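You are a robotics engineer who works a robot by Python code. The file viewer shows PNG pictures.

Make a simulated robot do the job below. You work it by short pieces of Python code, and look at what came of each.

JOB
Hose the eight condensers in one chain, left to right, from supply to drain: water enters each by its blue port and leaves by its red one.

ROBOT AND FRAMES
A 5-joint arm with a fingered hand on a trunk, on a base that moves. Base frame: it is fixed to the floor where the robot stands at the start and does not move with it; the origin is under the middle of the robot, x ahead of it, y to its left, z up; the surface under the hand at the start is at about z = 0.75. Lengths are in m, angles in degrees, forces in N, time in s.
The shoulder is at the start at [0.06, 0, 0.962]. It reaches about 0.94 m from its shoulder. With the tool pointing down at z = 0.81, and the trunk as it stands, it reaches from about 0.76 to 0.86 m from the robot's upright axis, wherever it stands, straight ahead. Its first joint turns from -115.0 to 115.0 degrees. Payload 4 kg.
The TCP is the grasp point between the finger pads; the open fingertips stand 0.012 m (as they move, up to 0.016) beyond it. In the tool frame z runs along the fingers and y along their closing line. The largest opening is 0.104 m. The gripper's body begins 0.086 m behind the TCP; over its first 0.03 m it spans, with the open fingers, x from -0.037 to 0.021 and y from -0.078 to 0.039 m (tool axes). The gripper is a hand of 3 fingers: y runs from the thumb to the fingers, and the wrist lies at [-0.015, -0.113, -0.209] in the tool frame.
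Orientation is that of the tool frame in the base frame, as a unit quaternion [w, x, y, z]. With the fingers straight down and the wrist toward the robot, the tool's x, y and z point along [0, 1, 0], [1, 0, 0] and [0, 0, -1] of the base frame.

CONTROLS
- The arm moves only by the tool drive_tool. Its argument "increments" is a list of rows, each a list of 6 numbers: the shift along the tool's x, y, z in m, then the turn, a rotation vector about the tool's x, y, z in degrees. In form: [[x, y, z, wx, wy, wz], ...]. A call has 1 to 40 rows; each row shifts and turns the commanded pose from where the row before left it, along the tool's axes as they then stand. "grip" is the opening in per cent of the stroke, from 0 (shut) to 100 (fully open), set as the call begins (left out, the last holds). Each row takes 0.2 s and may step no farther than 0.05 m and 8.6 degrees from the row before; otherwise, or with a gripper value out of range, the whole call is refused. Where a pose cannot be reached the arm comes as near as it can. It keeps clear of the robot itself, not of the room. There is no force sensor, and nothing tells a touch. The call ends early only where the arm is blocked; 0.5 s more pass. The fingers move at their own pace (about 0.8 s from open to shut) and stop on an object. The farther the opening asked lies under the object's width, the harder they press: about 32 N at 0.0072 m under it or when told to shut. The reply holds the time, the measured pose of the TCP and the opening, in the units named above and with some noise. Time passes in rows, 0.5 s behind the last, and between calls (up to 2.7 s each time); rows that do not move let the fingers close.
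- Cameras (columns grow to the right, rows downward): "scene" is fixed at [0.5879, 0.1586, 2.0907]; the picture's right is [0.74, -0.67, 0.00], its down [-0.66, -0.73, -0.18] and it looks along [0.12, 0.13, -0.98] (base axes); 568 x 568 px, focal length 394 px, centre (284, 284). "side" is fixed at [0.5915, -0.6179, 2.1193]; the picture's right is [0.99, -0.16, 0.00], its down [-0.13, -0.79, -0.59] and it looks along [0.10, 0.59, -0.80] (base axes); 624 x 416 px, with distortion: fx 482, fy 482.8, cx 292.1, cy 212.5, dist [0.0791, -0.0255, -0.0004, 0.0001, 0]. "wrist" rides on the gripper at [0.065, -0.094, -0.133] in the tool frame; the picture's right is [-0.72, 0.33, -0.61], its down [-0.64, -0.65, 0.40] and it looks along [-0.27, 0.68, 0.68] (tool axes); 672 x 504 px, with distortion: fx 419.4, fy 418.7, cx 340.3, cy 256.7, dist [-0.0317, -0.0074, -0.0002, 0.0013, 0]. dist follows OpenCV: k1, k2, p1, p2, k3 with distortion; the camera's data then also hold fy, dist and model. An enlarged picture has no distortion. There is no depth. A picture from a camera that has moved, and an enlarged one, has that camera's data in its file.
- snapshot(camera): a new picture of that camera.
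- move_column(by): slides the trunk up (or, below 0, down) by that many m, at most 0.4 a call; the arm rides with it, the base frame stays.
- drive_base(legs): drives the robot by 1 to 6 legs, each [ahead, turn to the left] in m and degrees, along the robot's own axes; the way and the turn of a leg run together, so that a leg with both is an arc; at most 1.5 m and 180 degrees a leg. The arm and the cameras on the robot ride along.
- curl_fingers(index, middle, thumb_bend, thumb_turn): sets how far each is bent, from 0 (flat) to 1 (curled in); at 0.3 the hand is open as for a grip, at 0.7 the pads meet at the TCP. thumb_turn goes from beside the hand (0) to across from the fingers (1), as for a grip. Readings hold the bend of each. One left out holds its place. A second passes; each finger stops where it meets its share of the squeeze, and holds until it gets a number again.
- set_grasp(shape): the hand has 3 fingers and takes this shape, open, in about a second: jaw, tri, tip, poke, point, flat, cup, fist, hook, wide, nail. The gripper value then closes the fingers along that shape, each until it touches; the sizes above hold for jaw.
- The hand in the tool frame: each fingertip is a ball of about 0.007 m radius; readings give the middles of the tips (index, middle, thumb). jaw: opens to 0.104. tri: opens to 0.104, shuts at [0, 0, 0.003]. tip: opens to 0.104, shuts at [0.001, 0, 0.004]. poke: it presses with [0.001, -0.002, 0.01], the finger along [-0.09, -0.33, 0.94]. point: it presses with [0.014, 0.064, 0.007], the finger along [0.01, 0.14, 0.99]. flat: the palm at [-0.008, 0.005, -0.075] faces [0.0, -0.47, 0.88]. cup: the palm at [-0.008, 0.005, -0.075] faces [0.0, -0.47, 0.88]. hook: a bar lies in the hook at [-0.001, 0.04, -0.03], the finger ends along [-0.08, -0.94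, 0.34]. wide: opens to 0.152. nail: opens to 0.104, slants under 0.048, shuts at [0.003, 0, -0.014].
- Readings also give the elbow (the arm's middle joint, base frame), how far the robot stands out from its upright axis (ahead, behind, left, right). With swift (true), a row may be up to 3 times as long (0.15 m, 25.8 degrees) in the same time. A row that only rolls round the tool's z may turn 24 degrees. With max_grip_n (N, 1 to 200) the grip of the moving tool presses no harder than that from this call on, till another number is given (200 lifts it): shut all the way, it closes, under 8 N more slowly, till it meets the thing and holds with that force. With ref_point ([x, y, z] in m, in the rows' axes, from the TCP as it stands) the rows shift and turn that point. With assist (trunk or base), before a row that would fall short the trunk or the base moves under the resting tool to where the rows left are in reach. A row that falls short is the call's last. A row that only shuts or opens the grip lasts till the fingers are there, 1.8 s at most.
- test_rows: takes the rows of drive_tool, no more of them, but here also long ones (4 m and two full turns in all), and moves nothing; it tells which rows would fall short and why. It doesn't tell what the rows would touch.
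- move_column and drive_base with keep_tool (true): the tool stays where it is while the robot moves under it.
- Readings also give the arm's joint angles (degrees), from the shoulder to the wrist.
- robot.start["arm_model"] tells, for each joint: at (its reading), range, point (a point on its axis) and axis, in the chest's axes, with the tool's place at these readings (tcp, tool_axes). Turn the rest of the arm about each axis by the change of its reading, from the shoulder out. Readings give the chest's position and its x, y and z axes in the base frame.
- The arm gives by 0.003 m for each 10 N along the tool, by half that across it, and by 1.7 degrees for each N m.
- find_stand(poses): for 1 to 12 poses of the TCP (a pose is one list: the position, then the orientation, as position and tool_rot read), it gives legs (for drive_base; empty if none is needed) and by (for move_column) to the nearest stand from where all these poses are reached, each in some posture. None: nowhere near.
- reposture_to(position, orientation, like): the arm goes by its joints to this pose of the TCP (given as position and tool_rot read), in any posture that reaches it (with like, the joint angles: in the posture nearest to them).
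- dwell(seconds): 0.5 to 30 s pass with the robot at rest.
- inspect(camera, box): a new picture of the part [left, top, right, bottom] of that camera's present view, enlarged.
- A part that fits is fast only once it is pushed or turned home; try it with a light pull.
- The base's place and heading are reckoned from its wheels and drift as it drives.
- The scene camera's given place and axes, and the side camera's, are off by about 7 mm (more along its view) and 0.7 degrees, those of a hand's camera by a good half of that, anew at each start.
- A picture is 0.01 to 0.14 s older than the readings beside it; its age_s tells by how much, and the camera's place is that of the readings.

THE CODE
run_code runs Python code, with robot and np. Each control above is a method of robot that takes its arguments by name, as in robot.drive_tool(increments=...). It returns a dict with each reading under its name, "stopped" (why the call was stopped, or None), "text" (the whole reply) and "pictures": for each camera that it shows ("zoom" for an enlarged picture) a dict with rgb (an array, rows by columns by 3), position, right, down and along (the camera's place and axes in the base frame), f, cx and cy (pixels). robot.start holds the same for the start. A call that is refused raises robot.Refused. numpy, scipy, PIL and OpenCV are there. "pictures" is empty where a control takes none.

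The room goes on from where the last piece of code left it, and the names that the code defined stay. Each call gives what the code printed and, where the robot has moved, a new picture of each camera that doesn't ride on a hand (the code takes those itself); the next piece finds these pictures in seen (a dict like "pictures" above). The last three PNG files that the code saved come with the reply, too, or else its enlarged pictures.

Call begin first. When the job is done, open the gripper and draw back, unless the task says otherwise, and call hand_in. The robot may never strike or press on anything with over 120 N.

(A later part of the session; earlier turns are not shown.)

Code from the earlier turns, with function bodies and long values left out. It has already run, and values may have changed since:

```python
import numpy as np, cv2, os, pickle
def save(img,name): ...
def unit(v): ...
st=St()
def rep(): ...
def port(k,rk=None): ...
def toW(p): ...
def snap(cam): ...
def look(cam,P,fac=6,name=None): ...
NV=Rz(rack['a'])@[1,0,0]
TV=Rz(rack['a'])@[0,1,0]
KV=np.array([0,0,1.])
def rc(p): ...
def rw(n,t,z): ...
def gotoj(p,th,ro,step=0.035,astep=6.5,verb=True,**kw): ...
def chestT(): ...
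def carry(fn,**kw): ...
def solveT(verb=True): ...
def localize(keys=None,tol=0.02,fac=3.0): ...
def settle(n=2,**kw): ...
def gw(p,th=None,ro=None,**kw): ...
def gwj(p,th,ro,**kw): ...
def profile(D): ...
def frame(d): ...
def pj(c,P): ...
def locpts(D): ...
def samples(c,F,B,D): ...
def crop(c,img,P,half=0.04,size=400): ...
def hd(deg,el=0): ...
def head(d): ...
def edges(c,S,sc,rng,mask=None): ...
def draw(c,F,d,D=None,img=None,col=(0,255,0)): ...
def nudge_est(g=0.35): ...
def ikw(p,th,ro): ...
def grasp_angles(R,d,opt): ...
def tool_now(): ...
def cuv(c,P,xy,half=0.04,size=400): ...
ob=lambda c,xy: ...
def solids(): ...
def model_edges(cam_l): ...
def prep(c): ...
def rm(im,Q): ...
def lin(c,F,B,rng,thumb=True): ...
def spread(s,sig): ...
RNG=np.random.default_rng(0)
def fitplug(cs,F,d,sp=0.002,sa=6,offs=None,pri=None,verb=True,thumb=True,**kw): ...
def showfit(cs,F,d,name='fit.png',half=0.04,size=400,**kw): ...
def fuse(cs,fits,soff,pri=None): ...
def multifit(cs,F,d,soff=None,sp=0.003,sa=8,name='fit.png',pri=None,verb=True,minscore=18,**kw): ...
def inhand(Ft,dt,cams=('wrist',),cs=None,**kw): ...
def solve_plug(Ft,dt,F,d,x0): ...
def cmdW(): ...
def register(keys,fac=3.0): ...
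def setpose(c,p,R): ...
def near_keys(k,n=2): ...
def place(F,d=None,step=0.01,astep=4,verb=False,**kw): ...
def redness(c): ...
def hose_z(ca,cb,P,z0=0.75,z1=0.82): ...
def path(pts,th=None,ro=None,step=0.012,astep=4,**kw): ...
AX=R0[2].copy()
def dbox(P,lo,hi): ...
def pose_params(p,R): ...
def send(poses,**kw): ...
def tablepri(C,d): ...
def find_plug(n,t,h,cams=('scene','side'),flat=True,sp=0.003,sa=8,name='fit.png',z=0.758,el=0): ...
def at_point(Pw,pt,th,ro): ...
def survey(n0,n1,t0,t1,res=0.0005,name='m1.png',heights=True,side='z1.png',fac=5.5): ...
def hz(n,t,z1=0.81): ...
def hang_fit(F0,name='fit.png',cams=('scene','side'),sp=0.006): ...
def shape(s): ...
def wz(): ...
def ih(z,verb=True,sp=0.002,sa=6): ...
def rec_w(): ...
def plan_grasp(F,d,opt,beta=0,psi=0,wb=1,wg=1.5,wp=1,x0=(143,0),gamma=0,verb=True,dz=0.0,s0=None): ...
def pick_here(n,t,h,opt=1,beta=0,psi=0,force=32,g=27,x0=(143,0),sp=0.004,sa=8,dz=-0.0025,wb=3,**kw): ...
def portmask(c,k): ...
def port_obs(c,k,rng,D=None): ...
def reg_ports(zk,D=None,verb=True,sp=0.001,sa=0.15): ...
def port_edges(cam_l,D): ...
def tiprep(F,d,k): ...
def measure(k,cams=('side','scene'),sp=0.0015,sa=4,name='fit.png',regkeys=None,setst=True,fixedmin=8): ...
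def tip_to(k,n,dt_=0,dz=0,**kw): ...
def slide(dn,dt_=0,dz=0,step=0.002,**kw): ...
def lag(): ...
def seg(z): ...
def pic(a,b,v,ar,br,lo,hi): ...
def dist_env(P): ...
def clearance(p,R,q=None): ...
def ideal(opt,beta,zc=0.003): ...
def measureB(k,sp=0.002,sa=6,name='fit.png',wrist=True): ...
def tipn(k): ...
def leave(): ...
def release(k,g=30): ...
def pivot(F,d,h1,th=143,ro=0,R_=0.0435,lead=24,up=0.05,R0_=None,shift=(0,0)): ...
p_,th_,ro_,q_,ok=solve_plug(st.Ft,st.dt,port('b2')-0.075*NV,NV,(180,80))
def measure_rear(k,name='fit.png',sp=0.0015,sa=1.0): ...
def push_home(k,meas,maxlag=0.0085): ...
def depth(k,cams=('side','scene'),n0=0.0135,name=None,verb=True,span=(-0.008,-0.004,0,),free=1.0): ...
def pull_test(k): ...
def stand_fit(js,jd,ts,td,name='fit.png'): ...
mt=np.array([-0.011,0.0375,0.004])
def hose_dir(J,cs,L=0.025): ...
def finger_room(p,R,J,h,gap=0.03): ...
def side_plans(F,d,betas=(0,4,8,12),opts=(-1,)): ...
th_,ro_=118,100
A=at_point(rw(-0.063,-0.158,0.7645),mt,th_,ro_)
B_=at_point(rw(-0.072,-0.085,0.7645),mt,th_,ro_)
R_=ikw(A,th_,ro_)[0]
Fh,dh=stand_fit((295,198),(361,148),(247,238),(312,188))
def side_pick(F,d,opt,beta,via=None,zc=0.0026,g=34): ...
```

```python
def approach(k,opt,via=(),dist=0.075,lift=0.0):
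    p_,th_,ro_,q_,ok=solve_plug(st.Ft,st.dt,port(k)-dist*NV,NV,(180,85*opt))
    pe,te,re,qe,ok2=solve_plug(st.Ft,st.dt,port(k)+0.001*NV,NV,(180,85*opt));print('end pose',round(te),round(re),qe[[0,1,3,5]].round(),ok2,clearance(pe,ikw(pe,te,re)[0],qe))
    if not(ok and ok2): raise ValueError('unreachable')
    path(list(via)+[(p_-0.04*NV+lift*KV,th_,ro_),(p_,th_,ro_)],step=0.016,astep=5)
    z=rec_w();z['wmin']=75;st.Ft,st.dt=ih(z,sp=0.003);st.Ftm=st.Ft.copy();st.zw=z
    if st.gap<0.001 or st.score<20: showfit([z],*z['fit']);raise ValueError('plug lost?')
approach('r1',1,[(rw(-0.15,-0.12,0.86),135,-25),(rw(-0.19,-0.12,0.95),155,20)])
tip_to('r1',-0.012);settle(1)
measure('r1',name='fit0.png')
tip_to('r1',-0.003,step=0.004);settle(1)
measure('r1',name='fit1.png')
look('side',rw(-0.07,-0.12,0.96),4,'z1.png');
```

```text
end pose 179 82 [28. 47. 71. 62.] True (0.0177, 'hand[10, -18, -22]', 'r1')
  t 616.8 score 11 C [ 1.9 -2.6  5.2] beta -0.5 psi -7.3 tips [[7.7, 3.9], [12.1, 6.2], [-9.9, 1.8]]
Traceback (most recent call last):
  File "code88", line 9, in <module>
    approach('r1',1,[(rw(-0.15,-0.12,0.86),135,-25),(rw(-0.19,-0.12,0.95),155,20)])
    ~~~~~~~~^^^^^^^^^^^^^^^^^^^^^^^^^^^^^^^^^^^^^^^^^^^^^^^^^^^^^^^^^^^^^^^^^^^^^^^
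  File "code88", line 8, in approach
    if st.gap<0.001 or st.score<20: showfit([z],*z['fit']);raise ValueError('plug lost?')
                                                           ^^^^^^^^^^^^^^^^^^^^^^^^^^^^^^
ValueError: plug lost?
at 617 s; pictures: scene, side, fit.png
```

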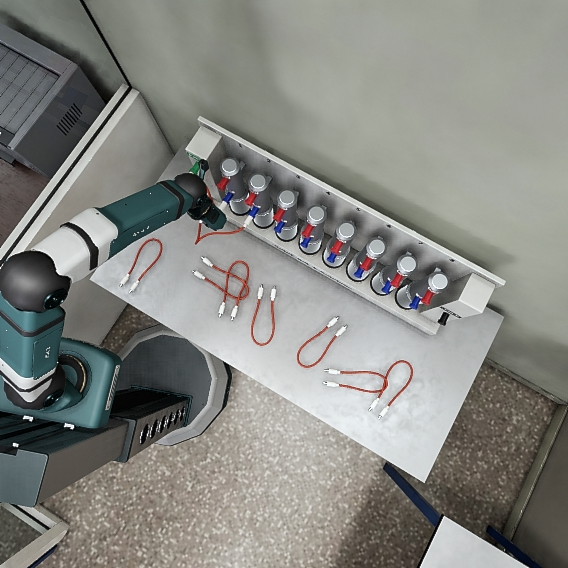

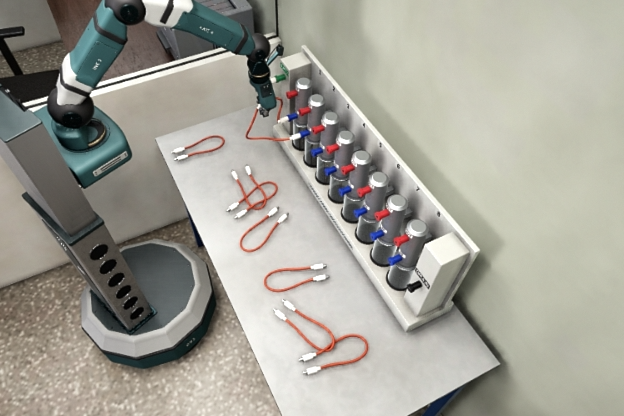

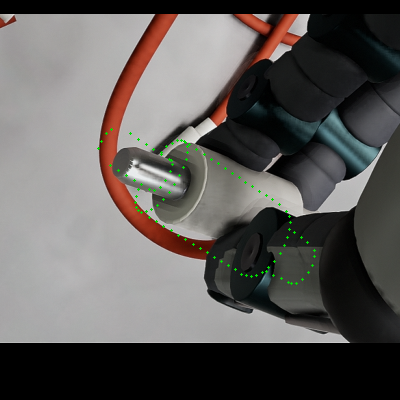

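```python
def ih_wide(z,opt):
    p,R=z['tool'];best=None
    for b,ps in ((0,0),(-14,0),(14,0),(-10,-14),(10,-14),(-10,14),(10,14),(-22,-10)):
        dt=unit([opt,np.tan(np.radians(ps)),np.tan(np.radians(b))]);Ft=np.array([0,-0.001,0.0035])+dt*(0.013 if opt>0 else 0.018)
        def pr(C,d):
            Ct=(C-p)@R;return ((Ct[:,1]+0.001)/0.004)**2+((Ct[:,2]-0.0035)/0.004)**2
        F,d=fitplug([z],p+R@Ft,R@dt,0.002,7,verb=False,pri=pr)
        if best is None or st.score>best[0]: best=(st.score,F,d)
    st.score,F,d=best;z['fit']=(F,d);Ft,dt=R.T@(F-p),R.T@d;C=Ft-0.0152*dt
    print('  wide score %.0f C'%st.score,(C*1e3).round(1),'beta %.1f psi %.1f'%(np.degrees(np.arcsin(dt[2])),np.degrees(np.arcsin(dt[1]))))
    return Ft,dt
st.Ft,st.dt=ih_wide(st.zw,1);st.Ftm=st.Ft.copy()
measure('r1',name='fit0.png',regkeys=['r1']);rep()
pe,te,re,qe,ok2=solve_plug(st.Ft,st.dt,port('r1')+0.001*NV,NV,(180,85));print('end pose',round(te),round(re),qe[[0,1,3,5]].round(),ok2,clearance(pe,ikw(pe,te,re)[0],qe))
look('side',rw(-0.09,-0.12,0.98),4,'z1.png');
```

```text
wide score 42 C [0.6 0.6 3.5] beta -7.0 psi -23.9
  reg inliers 75/95 shift [-0.7  1.1 -0.5] [ 0.   -0.05 -0.04] rms 0.36
  wrist 49 tip (n,t,z) [-64.1   7.8   9.7] rear (t,z) [-4.9 -8.5] dir [15.2 20.7]
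fit score [12.3, 10.7, 46.5] offs [[0.1, -0.1], [-0.0, 0.1], [0.0, 0.1]]
t 616.8 tip (n,t,z) [-64.2   8.1   8.2] rear (t,z) [-5.  -8.6] dir [15.5 19. ] | hand C [0.5 0.5 3.5] beta -5.7 psi -23.2 gap 0.0012
t 616.8 p [0.691  0.6022 1.053 ] err mm [-1.2 -0.9  0.7] fk [-2.6 -1.3  0.5] ang [ 0.1 -0.1  0.3] q [29.1 34.3 92.9 52.2 81.5] gap 0.0012
end pose 198 98 [28. 64. 39. 95.] True (0.0139, 'hand[10, -18, -22]', 'r1')
at 618 s; pictures: fit0.png, z1.png
```

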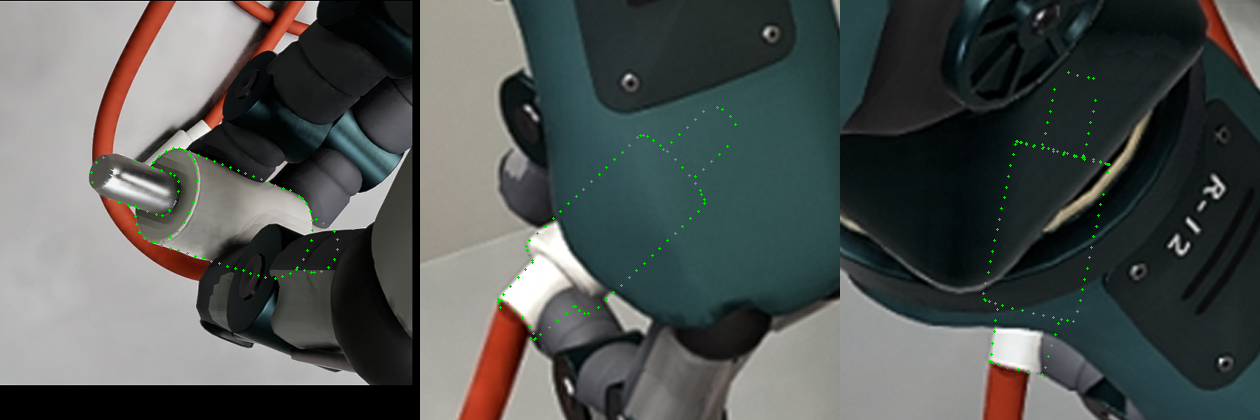

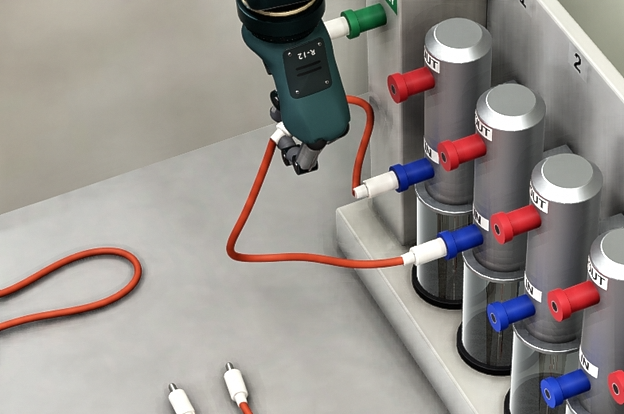

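```python
tip_to('r1',-0.02,step=0.01,astep=5)
measure('r1',name='fit0.png',sp=0.002,sa=6);rep();print(st.tips)
```

```text
reg inliers 73/91 shift [-0.   0.6 -0.7] [-0.02 -0.06 -0.  ] rms 0.35
  wrist 34 tip (n,t,z) [-22.8   4.3   4.8] rear (t,z) [-1.7 -2.5] dir [6.7 8.2]
fit score [13.1, 16.0, 34.2] offs [[-0.1, -0.0], [-0.0, 0.0], [-0.1, -0.2]]
t 619.9 tip (n,t,z) [-22.1   3.6   6.5] rear (t,z) [-1.8 -2.3] dir [6.1 9.8] | hand C [-0.9 -0.7  2.3] beta -9.2 psi -33.9 gap 0.0
t 619.9 p [0.7303 0.6151 1.0538] err mm [-2.2  0.8  0.7] fk [-3.1 -0.8  0.8] ang [0.1 0.4 0.2] q [28.1 53.4 59.3 85.6 97.6] gap 0.0
[[ 0.0088  0.0026  0.0032]
 [-0.011   0.012   0.0063]
 [-0.0102 -0.0089  0.0011]]
at 621 s; pictures: scene, side, fit0.png
```

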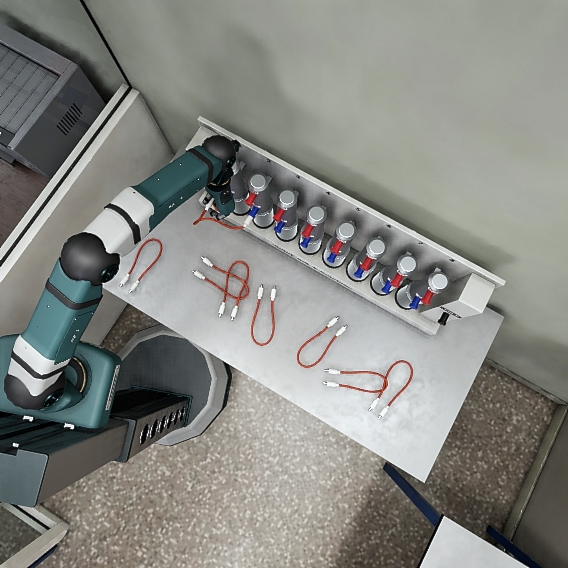

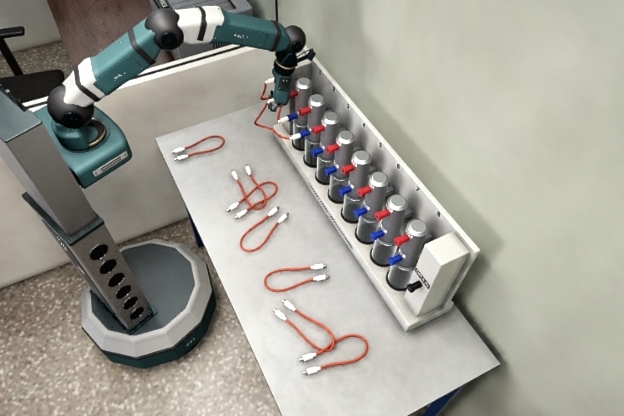

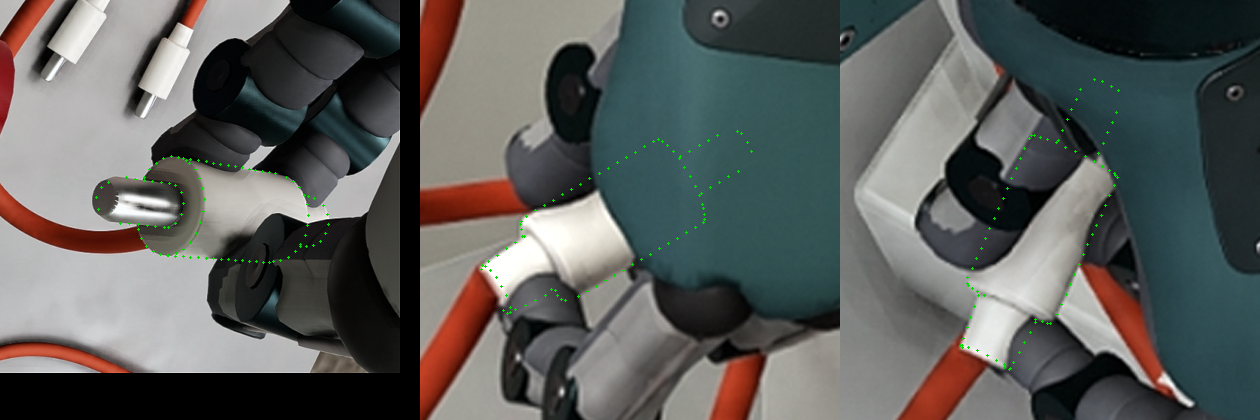

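```python
for n_ in (-0.016,0.001):
    pe,te,re,qe,ok2=solve_plug(st.Ft,st.dt,port('r1')+n_*NV,NV,(198,98));print('pose',n_,round(te),round(re),qe[[0,1,3,5]].round(),ok2,clearance(pe,ikw(pe,te,re)[0],qe))
dmid=unit(st.d*0.4+NV*0.6)
place(port('r1')-0.008*NV-0.014*dmid,dmid,step=0.008,astep=4)
measure('r1',name='fit0.png',sp=0.002,sa=5);rep();print(st.tips)
```

```text
pose -0.016 208 104 [ 28.  74.  22. 112.] True (0.0088, 'hand[10, -26, -18]', 'r1')
pose 0.001 208 105 [ 27.  79.  12. 116.] False (0.0067, 'hand[14, -32, -46]', 'condenser')
  reg inliers 68/79 shift [-0.3  0.8 -0. ] [-0.02 -0.02 -0.02] rms 0.30
  wrist 7 tip (n,t,z) [-8.9  8.4 -0.5] rear (t,z) [-2.  -4.2] dir [11.7  4.1]
fit score [12.6, 16.2, 8.2] offs [[0.0, 0.1], [-0.0, -0.1], [0.2, 0.1]]
t 623.2 tip (n,t,z) [-8.   9.5 -0.9] rear (t,z) [  1.5 -13.1] dir [ 9.3 13.6] | hand C [-0.8 -2.6 11.3] beta -12.5 psi -44.3 gap 0.0
t 623.2 p [0.7446 0.6165 1.0496] err mm [-1.4  0.1  0.3] fk [-1.1 -0.7  1.5] ang [ 0.1  0.2 -0. ] q [ 28.   63.5  41.7  98.8 101.4] gap 0.0
[[ 0.0054 -0.0022  0.0014]
 [-0.0153  0.0127  0.0065]
 [-0.0186 -0.0063 -0.0019]]
at 623 s; pictures: scene, side, fit0.png
```

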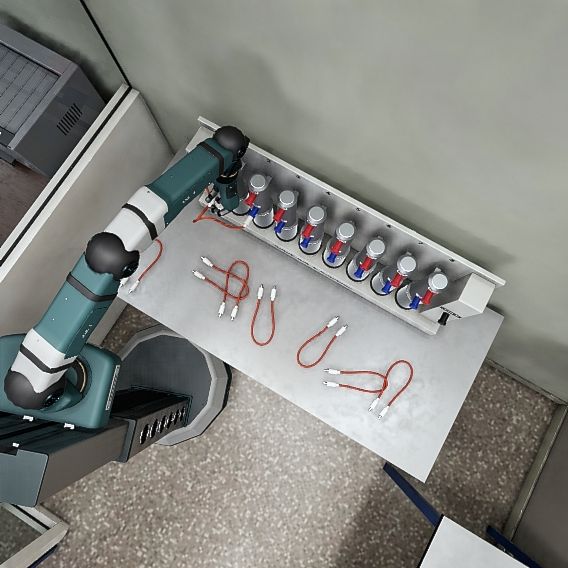

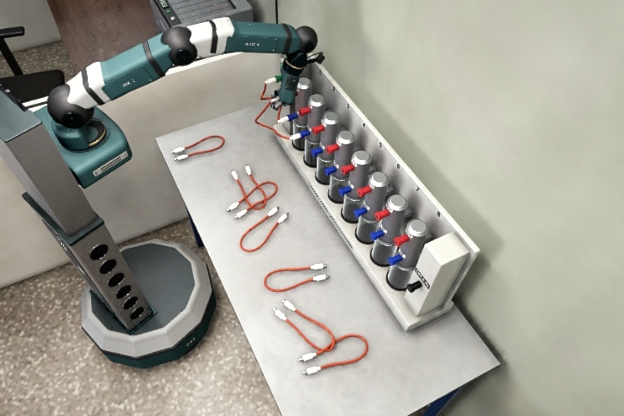

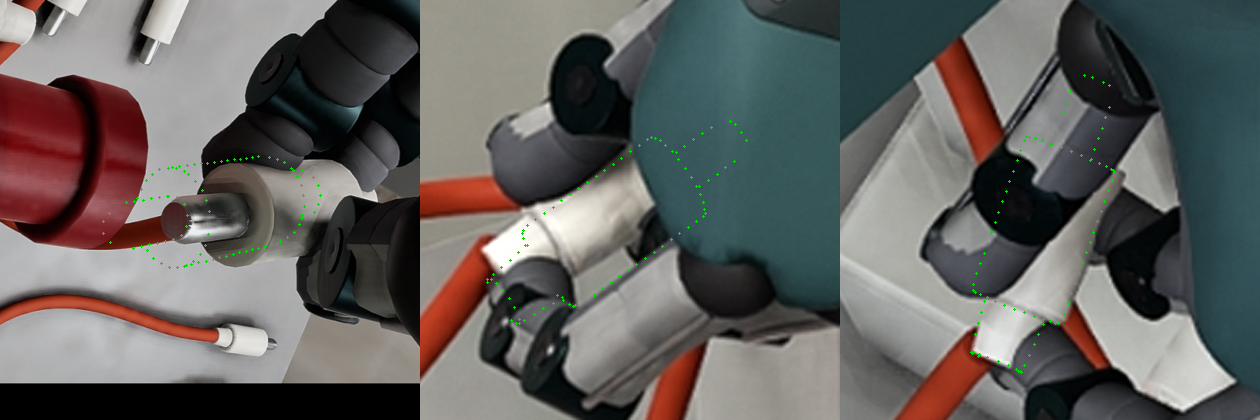

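```python
p=toW(st.cp)
path([(p-0.03*NV,195,97),(rw(-0.13,-0.095,1.04),178,75),(rw(-0.18,-0.12,0.95),155,20),(rw(-0.14,-0.12,0.86),135,-25),(rw(-0.095,-0.11,0.80),125,-50)],step=0.02,astep=6);rep();print(st.tips)
look('side',toW(st.cp),6,'z1.png');w=snap('wrist');save(w['rgb'],'w.png')
```

```text
t 630.2 p [0.691  0.5853 0.8003] err mm [-0.5 -0.6  0.4] fk [ 0.2 -1.8  1.4] ang [ 0.1 -0.1  0.4] q [ 25.2  65.9 113.7 -54.8 -49.9] gap 0.0
[[ 0.0046 -0.0186 -0.0069]
 [-0.0096  0.0077  0.0042]
 [-0.0151  0.0158 -0.0076]]
at 630 s; pictures: scene, side, z1.png, w.png
```

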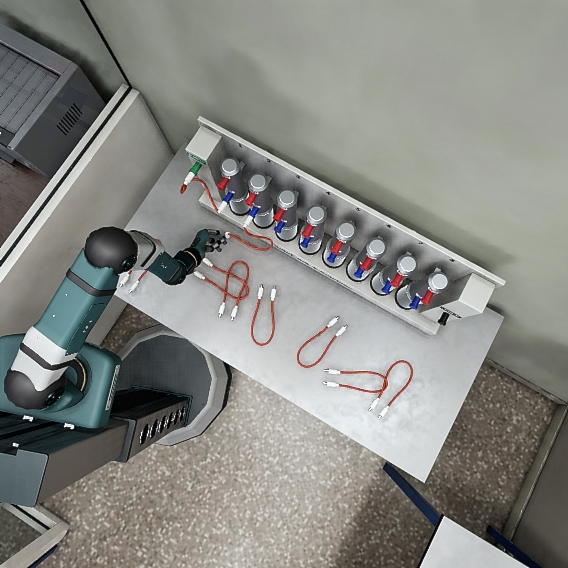

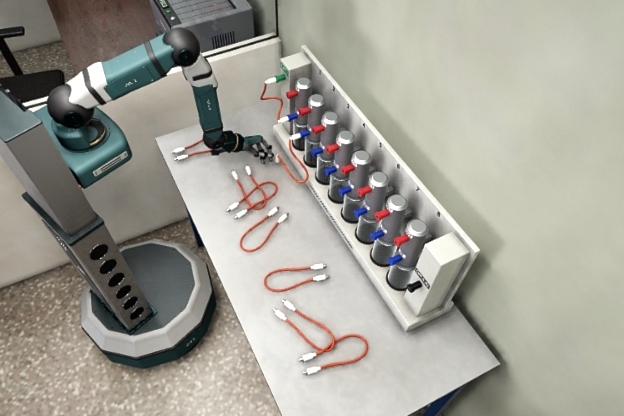

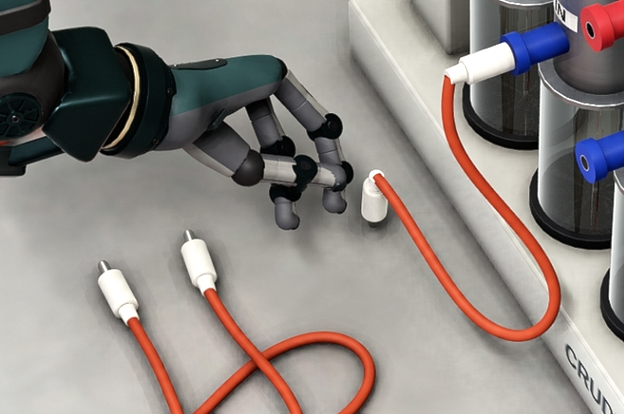

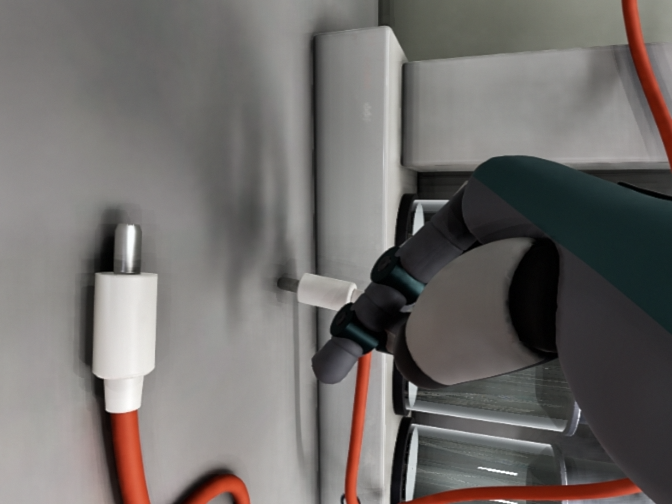

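```python
gw(rw(-0.13,-0.11,0.83),step=0.015,verb=False);settle(4,grip=42);print(st.tips,st.r['bend'])
gw(rw(-0.18,-0.14,0.88),130,-60,verb=False)
SA,SB=0.0118,0.0166
def ideal(opt,beta,zc=0.003):
    b=np.radians(beta);dt=np.array([opt*np.cos(b),0,np.sin(b)]);return np.array([0,-0.001,zc])+dt*(SA if opt>0 else SB),dt
depth('b2',span=(0,))
zd=look('side',rw(-0.08,-0.12,0.78),7,'z1.png');zs=look('scene',rw(-0.08,-0.12,0.78),7,'z2.png')
```

```text
[[ 0.0056  0.0296  0.0044]
 [-0.0109  0.0271  0.0047]
 [ 0.0008 -0.03    0.0028]] [0.53, 0.53, 0.53, 1.0]
  depth b2 score 119 tip (n,t,z) [14.4 -0.4  0.2] rear (t,z) [ 1.3 -1.1] dir [-1.9  1.4] lag [0.  0.2 0.1] [ 0.  -0.1 -0. ]
at 634 s; pictures: scene, side, z1.png, z2.png
```

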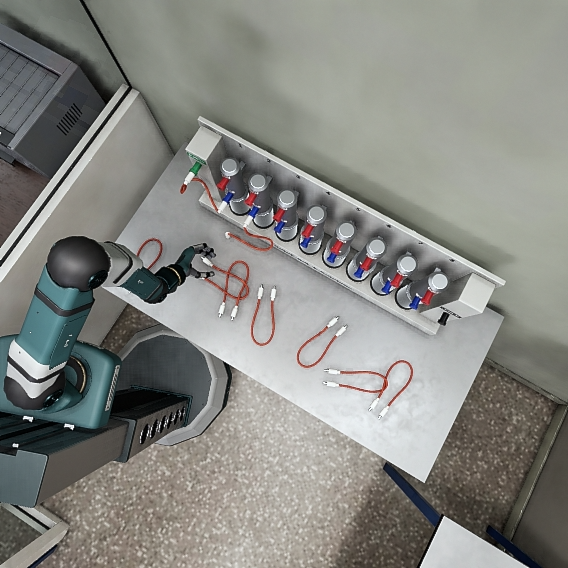

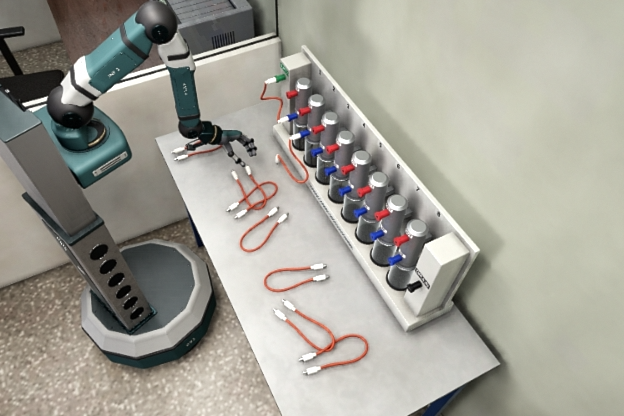

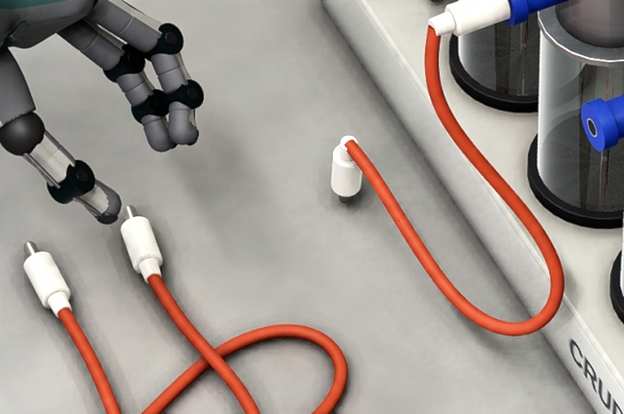

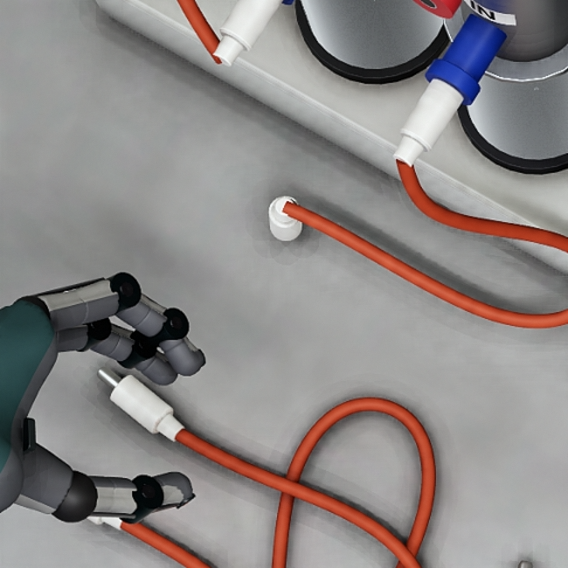

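```python
Fh,dh=stand_fit((287,206),(348,143),(285,240),(346,201))
side_plans(Fh,dh,betas=(0,4,8),opts=(-1,1))
```

```text
len 50.7 [0.6 1.9]
score 118 [-0.0506 -0.1012  0.7645] (np.float64(94.9), np.float64(-82.0))
hose dir (np.float64(-84.2), np.float64(-7.1)) angle to plug 91
-1 0 92 98 [ 29.  99.  85. -92.] True (-0.0198, 'wrist', 'table') lowest tip 0.0095 hose in tool [ 0.02  0.93 -0.37] room [np.float64(1.6), np.float64(16.7)] [np.float64(1.8), np.float64(12.4)]
-1 4 95 95 [ 29.  96.  88. -89.] True (-0.0049, 'wrist', 'table') lowest tip 0.0094 hose in tool [-0.01  0.93 -0.37] room [np.float64(0.3), np.float64(16.7)] [np.float64(0.7), np.float64(12.4)]
-1 8 98 93 [ 29.  93.  91. -86.] True (0.001, 'hand[-46, -46, -122]', 'table') lowest tip 0.0094 hose in tool [-0.04  0.93 -0.36] room [np.float64(-1.1), np.float64(16.7)] [np.float64(-0.3), np.float64(12.4)]
1 0 91 -82 [ 22.  93.  91. -94.] True (-0.001, 'hand[34, -96, -140]', 'table') lowest tip 0.0151 hose in tool [-0.02 -0.71  0.71] room [np.float64(26.5), np.float64(17.7)] [np.float64(23.0), np.float64(15.6)]
1 4 94 -80 [ 22.  91.  94. -91.] True (-0.001, 'hand[44, -100, -144]', 'table') lowest tip 0.015 hose in tool [-0.07 -0.7   0.71] room [np.float64(26.6), np.float64(17.7)] [np.float64(23.0), np.float64(15.6)]
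1 8 97 -77 [ 22.  88.  96. -87.] True (-0.001, 'hand[56, -108, -152]', 'table') lowest tip 0.015 hose in tool [-0.12 -0.69  0.71] room [np.float64(26.6), np.float64(17.8)] [np.float64(23.0), np.float64(15.6)]
at 634 s; pictures: fit.png
```

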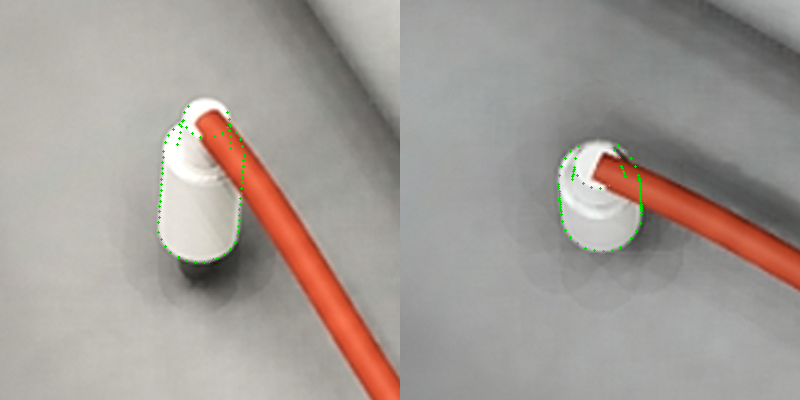

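```python
def auto_stand(J0,d0,name='fit.png',spread=0.008,N=7):
    cs=[look(c,J0+0.025*d0,7) for c in ('side','scene')];best=None
    for i in range(N):
        d=unit(d0+RNG.normal(0,0.2,3)*(i>0));J=J0+np.r_[RNG.normal(0,spread*0.5,2),0]*(i>0);F=J+0.0375*d;F[2]=0.7515-0.014*d[2]
        F1,d1=fitplug(cs,F,d,0.004,10,verb=False)
        if best is None or st.score>best[0]: best=(st.score,F1,d1)
        if best[0]>140: break
    _,F,d=best;F,d=fitplug(cs,F,d,0.001,3,verb=False);showfit(cs,F,d,name);st.sw=st.score;print('score %.0f'%st.score,rc(F),head(d));return F,d
def nudge_stand(F,d,h=128,over=0.03,th=120,ro=103,z=0.765,via=()):
    J=F-0.0375*d;tip=F+0.010*d;u=hd(h);tip[2]=z;goal=J+over*u;goal[2]=z
    v=unit(goal-tip) if np.linalg.norm(goal-tip)>0.008 else u
    S=tip-0.015*v+0.002*NV;E=goal-0.006*v
    A=at_point(S,mt,th,ro);B_=at_point(E,mt,th,ro);R_=ikw(A,th,ro)[0]
    print('start',rc(S),'end',rc(E),clearance(A,R_),'knuckles',[(A+R_@k)[2].round(4) for k in ([-0.012,0.05,-0.012],[-0.014,0.058,-0.035])])
    A0=A-0.014*TV
    path(list(via)+[(A0-0.06*NV+0.03*KV,th,ro)],step=0.025,astep=7,grip=60);settle(1);nudge_est(0.2)
    path([A0-0.025*NV+0.002*KV,A0,A],step=0.007);path([B_],step=0.004)
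    path([B_-0.006*v-0.014*TV,B_-0.028*TV-0.008*v,B_-0.03*TV-0.06*NV+0.04*KV],step=0.007)
    return auto_stand(J,unit(u*0.55-KV*0.83))
Fh,dh=nudge_stand(Fh,dh,via=[(rw(-0.17,-0.13,0.89),130,90)])
side_plans(Fh,dh,betas=(0,4,8),opts=(-1,1))
```

```text
start [-0.0379 -0.1101  0.765 ] end [-0.0643 -0.0869  0.765 ] (0.03, 'hand[-16, 34, -62]', 'table') knuckles [np.float64(0.763), np.float64(0.7641)]
score 159 [-0.0608 -0.1109  0.7635] (np.float64(-177.7), np.float64(-52.3))
hose dir (np.float64(-113.3), np.float64(-30.1)) angle to plug 51
-1 0 127 82 [ 30.  75. 103. -51.] True (0.0361, 'hand[-10, -26, -18]', 'table') lowest tip 0.0032 hose in tool [-0.63  0.7  -0.35] room [np.float64(-1.8), np.float64(16.7)] [np.float64(-6.3), np.float64(11.8)]
-1 4 130 80 [ 30.  73. 103. -46.] True (0.0377, 'hand[-10, -26, -18]', 'table') lowest tip 0.0035 hose in tool [-0.65  0.7  -0.31] room [np.float64(-1.3), np.float64(16.7)] [np.float64(-5.8), np.float64(11.8)]
-1 8 133 78 [ 30.  72. 103. -41.] True (0.0393, 'hand[-8, -30, -14]', 'table') lowest tip 0.0037 hose in tool [-0.67  0.69 -0.27] room [np.float64(-0.8), np.float64(16.7)] [np.float64(-5.2), np.float64(11.8)]
1 0 128 -93 [ 23.  73. 103. -48.] True (0.0235, 'hand[18, 30, -58]', 'table') lowest tip 0.0005 hose in tool [ 0.63 -0.58  0.52] room [np.float64(25.7), np.float64(5.4)] [np.float64(20.6), np.float64(5.0)]
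1 4 131 -91 [ 23.  71. 103. -43.] True (0.0274, 'hand[18, 30, -58]', 'table') lowest tip 0.0007 hose in tool [ 0.59 -0.58  0.56] room [np.float64(25.8), np.float64(5.3)] [np.float64(20.8), np.float64(5.0)]
1 8 134 -88 [ 23.  70. 102. -38.] True (0.0312, 'hand[18, 30, -58]', 'table') lowest tip 0.0008 hose in tool [ 0.55 -0.58  0.6 ] room [np.float64(25.8), np.float64(5.4)] [np.float64(20.9), np.float64(5.1)]
at 651 s; pictures: scene, side, fit.png
```

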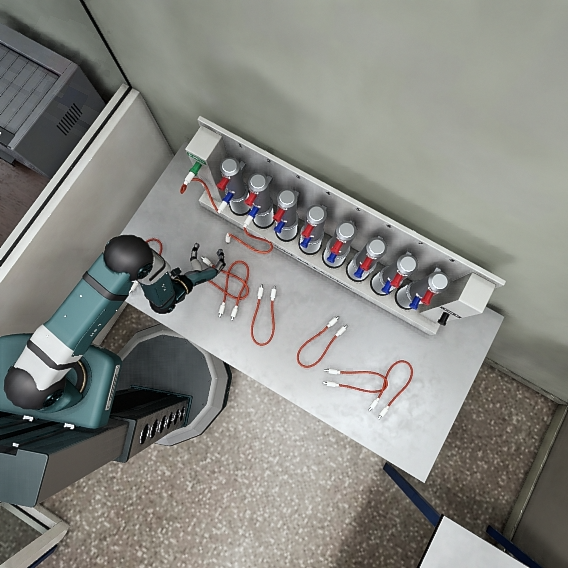

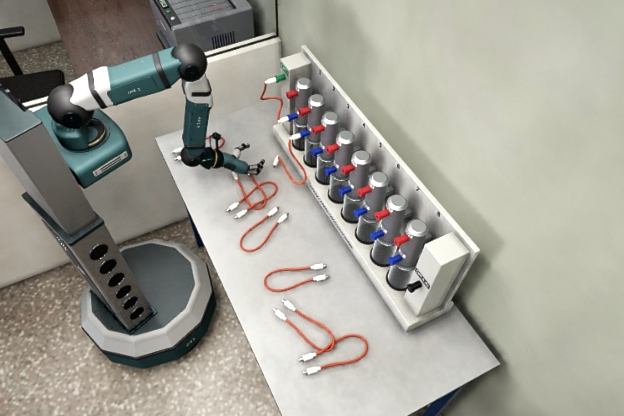

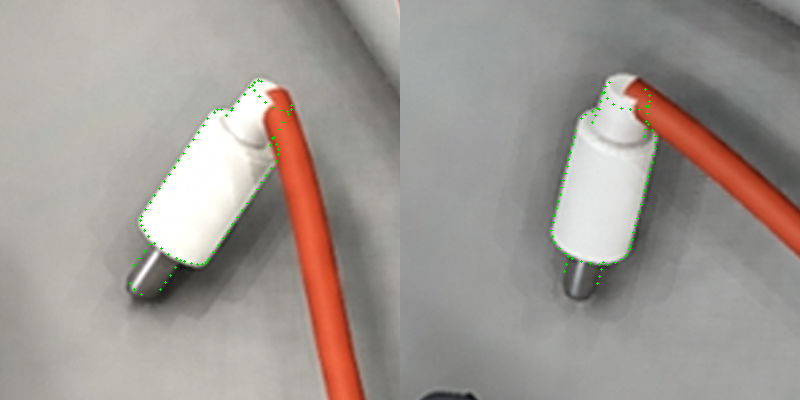

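```python
def side_pick(F,d,opt,beta,via=None,zc=0.003,force=32):
    gp,gth,gro,q_,ok=solve_plug(*ideal(opt,beta,zc),F,d,(115,-80*opt));Rg=ikw(gp,gth,gro)[0]
    if not ok: raise ValueError('no grasp')
    a=Rg@AX;pre=gp-0.022*Rg[:,2]
    pts=list(via or [])+[(pre-0.04*a+[0,0,0.025],gth,gro),pre]
    path(pts,step=0.022,astep=7,grip=40);settle(1);nudge_est(0.2)
    z=look('wrist',F-0.012*d,3.2);z['wmin']=75
    F1,d1=fitplug([z],F,d,0.002,4,thumb=False,verb=False);s1=st.score;ims=[showfit([z],F1,d1,None)]
    v=unit(F-z['position']);e=F1-F;print('wrist score %.0f'%s1,'diff',(np.array([e@NV,e@TV,e[2]])*1e3).round(1),'depth %.1f'%(e@v*1e3),head(d1))
    if s1<35 or np.linalg.norm(e)>0.005: save(ims[0],'fit.png');raise ValueError('check')
    Fg=F+e-0.6*(e@v)*v;m=unit(np.cross(v,d1));dg=unit(d-(d@m)*m)
    st.Ft,st.dt=ideal(opt,beta,zc)
    gp,gth,gro,q_,ok=solve_plug(st.Ft,st.dt,Fg,dg,(gth,gro))
    settle(1,grip=27);gw(gp,gth,gro,step=0.005,verb=False)
    z0=rec_w();z0['wmin']=75;Ft,dt=ih(z0);ims.append(showfit([z0],*z0['fit'],None));C=Ft-dt*(SA if opt>0 else SB)
    if st.score>30 and (abs(C[2]-zc)>0.0035 or abs(C[0])>0.004): save(np.hstack(ims),'fit.png');raise ValueError(f'plug moved {C}')
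    settle(3,grip=0,max_grip_n=15);settle(2,grip=0,max_grip_n=force)
    gw(toW(st.cp)+[0,0,0.025]-0.01*NV,step=0.01,verb=False)
    z2=rec_w();z2['wmin']=75;st.Ft,st.dt=ih(z2);ims.append(showfit([z2],*z2['fit'],None));save(np.hstack(ims),'fit.png');rep()
def staged(pts,name='fit2.png'):
    Z=[];d0=st.dt.copy()
    for w_ in pts:
        path([w_],step=0.02,astep=6);z=rec_w();z['wmin']=75;st.Ft,st.dt=ih(z);Z.append(z);print('     gap',st.gap,'tip x',(st.tips[:,0]*1e3).round(1),st.r['bend'])
        if np.degrees(np.arccos(d0@st.dt))>12 or st.score<20: print('drifting');break
    save(np.hstack([showfit([z],*z['fit'],None,size=300) for z in Z]),name);st.Ftm=st.Ft.copy();return len(Z)==len(pts)
side_pick(Fh,dh,1,3,via=[(rw(-0.16,-0.1,0.90),135,-70)])
p_,th_,ro_,q_,ok=solve_plug(st.Ft,st.dt,port('r1')-0.075*NV,NV,(180,85))
ok=staged([(rw(-0.13,-0.12,0.86),135,-35),(rw(-0.17,-0.12,0.95),155,15),(p_-0.05*NV-0.03*KV,170,55),(p_,th_,ro_)])
look('side',rw(-0.09,-0.12,0.95),4,'z1.png');
```

```text
wrist score 32 diff [-8.2 -1.1  1.4] depth -8.0 (np.float64(175.9), np.float64(-54.8))
Traceback (most recent call last):
  File "code96", line 27, in <module>
    side_pick(Fh,dh,1,3,via=[(rw(-0.16,-0.1,0.90),135,-70)])
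    ~~~~~~~~~^^^^^^^^^^^^^^^^^^^^^^^^^^^^^^^^^^^^^^^^^^^^^^^
  File "code96", line 11, in side_pick
    if s1<35 or np.linalg.norm(e)>0.005: save(ims[0],'fit.png');raise ValueError('check')
                                                                ^^^^^^^^^^^^^^^^^^^^^^^^^
ValueError: check
at 659 s; pictures: scene, side, fit.png
```

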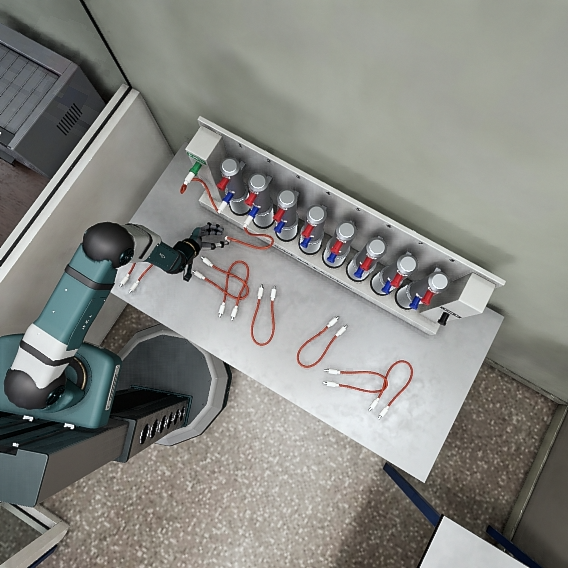

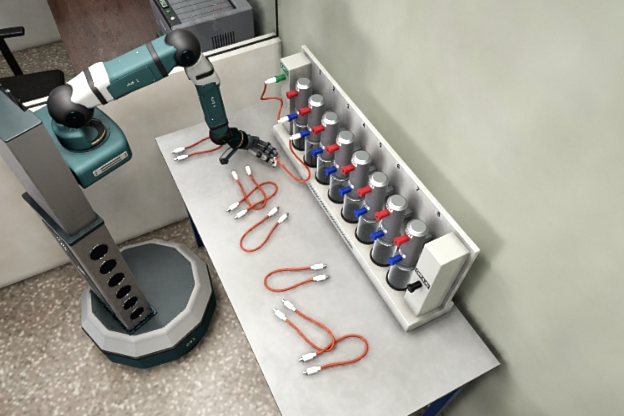

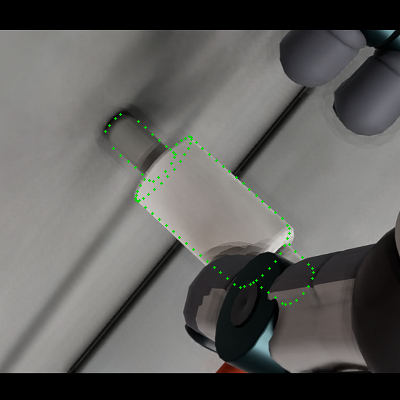

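```python
import inspect as _ins
print(vars(st).keys())
rep()
```

```text
least_squares (fun, x0, jac='2-point', bounds=(-inf, inf), method='trf', ftol=1e-08, xtol=1e-08, gtol=1e-08, x_scale=None, loss='linear', f_scale=1.0, diff_step=None, tr_solver=None, tr_options=None, jac_sparsity=None, max_nfev=None, verbose=0, args=(), kwargs=None, callback=None, workers=None)
save (img, name)
camR (c)
Kd (c)
proj (c, P)
ray (c, uv)
onz (c, uv, z)
tri (obs)
zoom (cam, box)
snap (cam)
q2R (q)
R2q (R)
T_ (R, p)
rv (axis, deg)
unit (v)
fk_chest (q)
Rz (d)
Ry (d)
Rx (d)
upd (r)
ik (p, th, ro, c=None, Rc=None)
fk (q, c=None, Rc=None)
rebase ()
ang (Ra, Rb)
send (poses, **kw)
plan (p0, th0, ro0, p, th, ro, step=0.03, astep=6.0)
goto (p, th=None, ro=None, step=0.03, astep=6.0, reb=False, verb=True, **kw)
rep ()
port (k, rk=None)
colmask (img, k)
find_hole (c, k, P, tol=0.02)
zoom_at (cam, c, P, fac=6)
inview (c, P, m=15)
holes (cam, keys=None, tol=0.02, fac=3.5)
rec (c, o)
rvec (v)
prior (d)
unpack (x)
resid (x, detail=False)
f (x)
toW (p)
toO (p)
est ()
est_meas ()
fix (cam, c)
look (cam, P, fac=6, name=None)
rc (p)
rw (n, t, z)
ortho (cs, n0, n1, t0, t1, z=0.756, res=0.0008, name=None, grid=0.05)
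tiles (cam, n0, n1, t0, t1, fac=4.5, d=0.24)
planj (q0, q1, step=0.035, astep=6.5)
gotoj (p, th, ro, step=0.035, astep=6.5, verb=True, **kw)
chestT ()
carry (fn, **kw)
solveT (verb=True)
localize (keys=None, tol=0.02, fac=3.0)
settle (n=2, **kw)
gw (p, th=None, ro=None, **kw)
gwj (p, th, ro, **kw)
map_coordinates (input, coordinates, output=None, order=3, mode='constant', cval=0.0, prefilter=True)
gaussian_filter1d (input, sigma, axis=-1, order=0, output=None, mode='reflect', cval=0.0, truncate=4.0, *, radius=None)
profile (D)
frame (d)
pj (c, P)
locpts (D)
samples (c, F, B, D)
edges (c, S, sc, rng, mask=None)
fitplug (cs, F, d, sp=0.002, sa=6, offs=None, pri=None, verb=True, thumb=True, **kw)
draw (c, F, d, D=None, img=None, col=(0, 255, 0))
crop (c, img, P, half=0.04, size=400)
showfit (cs, F, d, name='fit.png', half=0.04, size=400, **kw)
hd (deg, el=0)
head (d)
_edges0 (c, S, sc, rng, mask=None)
nudge_est (g=0.35)
ikw (p, th, ro)
grasp_angles (R, d, opt)
plan_grasp (F, d, opt, beta=0, psi=0, wb=1, wg=1.5, wp=1, x0=(143, 0), gamma=0, verb=True, dz=0.0, s0=None)
tool_now ()
inhand (Ft, dt, cams=('wrist',), cs=None, **kw)
cuv (c, P, xy, half=0.04, size=400)
ob (c, xy)
solids ()
model_edges (cam_l)
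prep (c)
rm (im, Q)
lin (c, F, B, rng, thumb=True)
maximum_filter1d (input, size, axis=-1, output=None, mode='reflect', cval=0.0, origin=0)
spread (s, sig)
fuse (cs, fits, soff, pri=None)
multifit (cs, F, d, soff=None, sp=0.003, sa=8, name='fit.png', pri=None, verb=True, minscore=18, **kw)
solve_plug (Ft, dt, F, d, x0)
cmdW ()
register (keys, fac=3.0)
setpose (c, p, R)
near_keys (k, n=2)
measure (k, cams=('side', 'scene'), sp=0.0015, sa=4, name='fit.png', regkeys=None, setst=True, fixedmin=8)
place (F, d=None, step=0.01, astep=4, verb=False, **kw)
redness (c)
hose_z (ca, cb, P, z0=0.75, z1=0.82)
path (pts, th=None, ro=None, step=0.012, astep=4, **kw)
dbox (P, lo, hi)
dist_env (P)
clearance (p, R, q=None)
pose_params (p, R)
_send0 (poses, **kw)
tablepri (C, d)
find_plug (n, t, h, cams=('scene', 'side'), flat=True, sp=0.003, sa=8, name='fit.png', z=0.758, el=0)
at_point (Pw, pt, th, ro)
survey (n0, n1, t0, t1, res=0.0005, name='m1.png', heights=True, side='z1.png', fac=5.5)
hz (n, t, z1=0.81)
hang_fit (F0, name='fit.png', cams=('scene', 'side'), sp=0.006)
shape (s)
pivot (F, d, h1, th=143, ro=0, R_=0.0435, lead=24, up=0.05, R0_=None, shift=(0, 0))
wz ()
ih (z, verb=True, sp=0.002, sa=6)
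rec_w ()
pick_here (n, t, h, opt=1, beta=0, psi=0, force=32, g=27, x0=(143, 0), sp=0.004, sa=8, dz=-0.0025, wb=3, **kw)
portmask (c, k)
port_edges (cam_l, D)
port_obs (c, k, rng, D=None)
reg_ports (zk, D=None, verb=True, sp=0.001, sa=0.15)
_pe0 (cam_l, D)
tiprep (F, d, k)
tip_to (k, n, dt_=0, dz=0, **kw)
slide (dn, dt_=0, dz=0, step=0.002, **kw)
lag ()
depth (k, cams=('side', 'scene'), n0=0.0135, name=None, verb=True, span=(-0.008, -0.004, 0), free=1.0)
release (k, g=30)
seg (z)
binary_opening (input, structure=None, iterations=1, output=None, origin=0, mask=None, border_value=0, brute_force=False, *, axes=None)
binary_erosion (input, structure=None, iterations=1, mask=None, output=None, border_value=0, origin=0, brute_force=False, *, axes=None)
label (input, structure=None, output=None)
binary_fill_holes (input, structure=None, output=None, origin=0, *, axes=None)
pic (a, b, v, ar, br, lo, hi)
ideal (opt, beta, zc=0.003)
measureB (k, sp=0.002, sa=6, name='fit.png', wrist=True)
tipn (k)
push_home (k, meas, maxlag=0.0085)
pull_test (k)
leave ()
measure_rear (k, name='fit.png', sp=0.0015, sa=1.0)
stand_fit (js, jd, ts, td, name='fit.png')
side_plans (F, d, betas=(0, 4, 8, 12), opts=(-1,))
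hose_dir (J, cs, L=0.025)
finger_room (p, R, J, h, gap=0.03)
approach (k, opt, via=(), dist=0.075, lift=0.0)
ih_wide (z, opt)
auto_stand (J0, d0, name='fit.png', spread=0.008, N=7)
nudge_stand (F, d, h=128, over=0.03, th=120, ro=103, z=0.765, via=())
staged (pts, name='fit2.png')
dict_keys(['r', 'p', 'R', 'q', 'c', 'Rc', 'gap', 'tips', 'th', 'base', 'cp', 'cR', 'cth', 'cro', 'T', 'Tp', 'cs', 'inl', 'score', 'O', 'fits', 'scores', 'Ft', 'dt', 'wfull', 'margin', 'worst', 'sv', 'gp', 'Ftm', 'zp', 'zw', 'sw', 'F', 'd', 'h'])
t 658.6 p [0.7133 0.6096 0.7863] err mm [0.5 0.7 1.2] fk [ 0.7 -1.4  1.1] ang [0.2 0.1 0.3] q [ 21.5  69.1 106.9 -46.  -91. ] gap 0.0408
at 659 s; pictures: none, as the robot has not moved
```

```python
c=snap('wrist');save(c['rgb'],'w.png')
p,R=cmdW();a=R@AX
path([p-0.04*a+[0,0,0.025],p-0.06*a+[0,0,0.06]-0.02*NV],step=0.012);rep()
look('side',rw(-0.06,-0.12,0.8),4,'z1.png')
Fh,dh=auto_stand(Fh-0.0375*dh,dh)
```

```text
t 661.1 p [0.6486 0.5892 0.8848] err mm [-0.9 -1.2  1.1] fk [-1.3 -2.2  1.7] ang [0.2 0.2 0.3] q [ 21.6  50.2 129.4 -49.6 -91. ] gap 0.0408
score 143 [-0.0688 -0.1117  0.7647] (np.float64(177.9), np.float64(-85.0))
at 661 s; pictures: scene, side, w.png, z1.png, fit.png
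```

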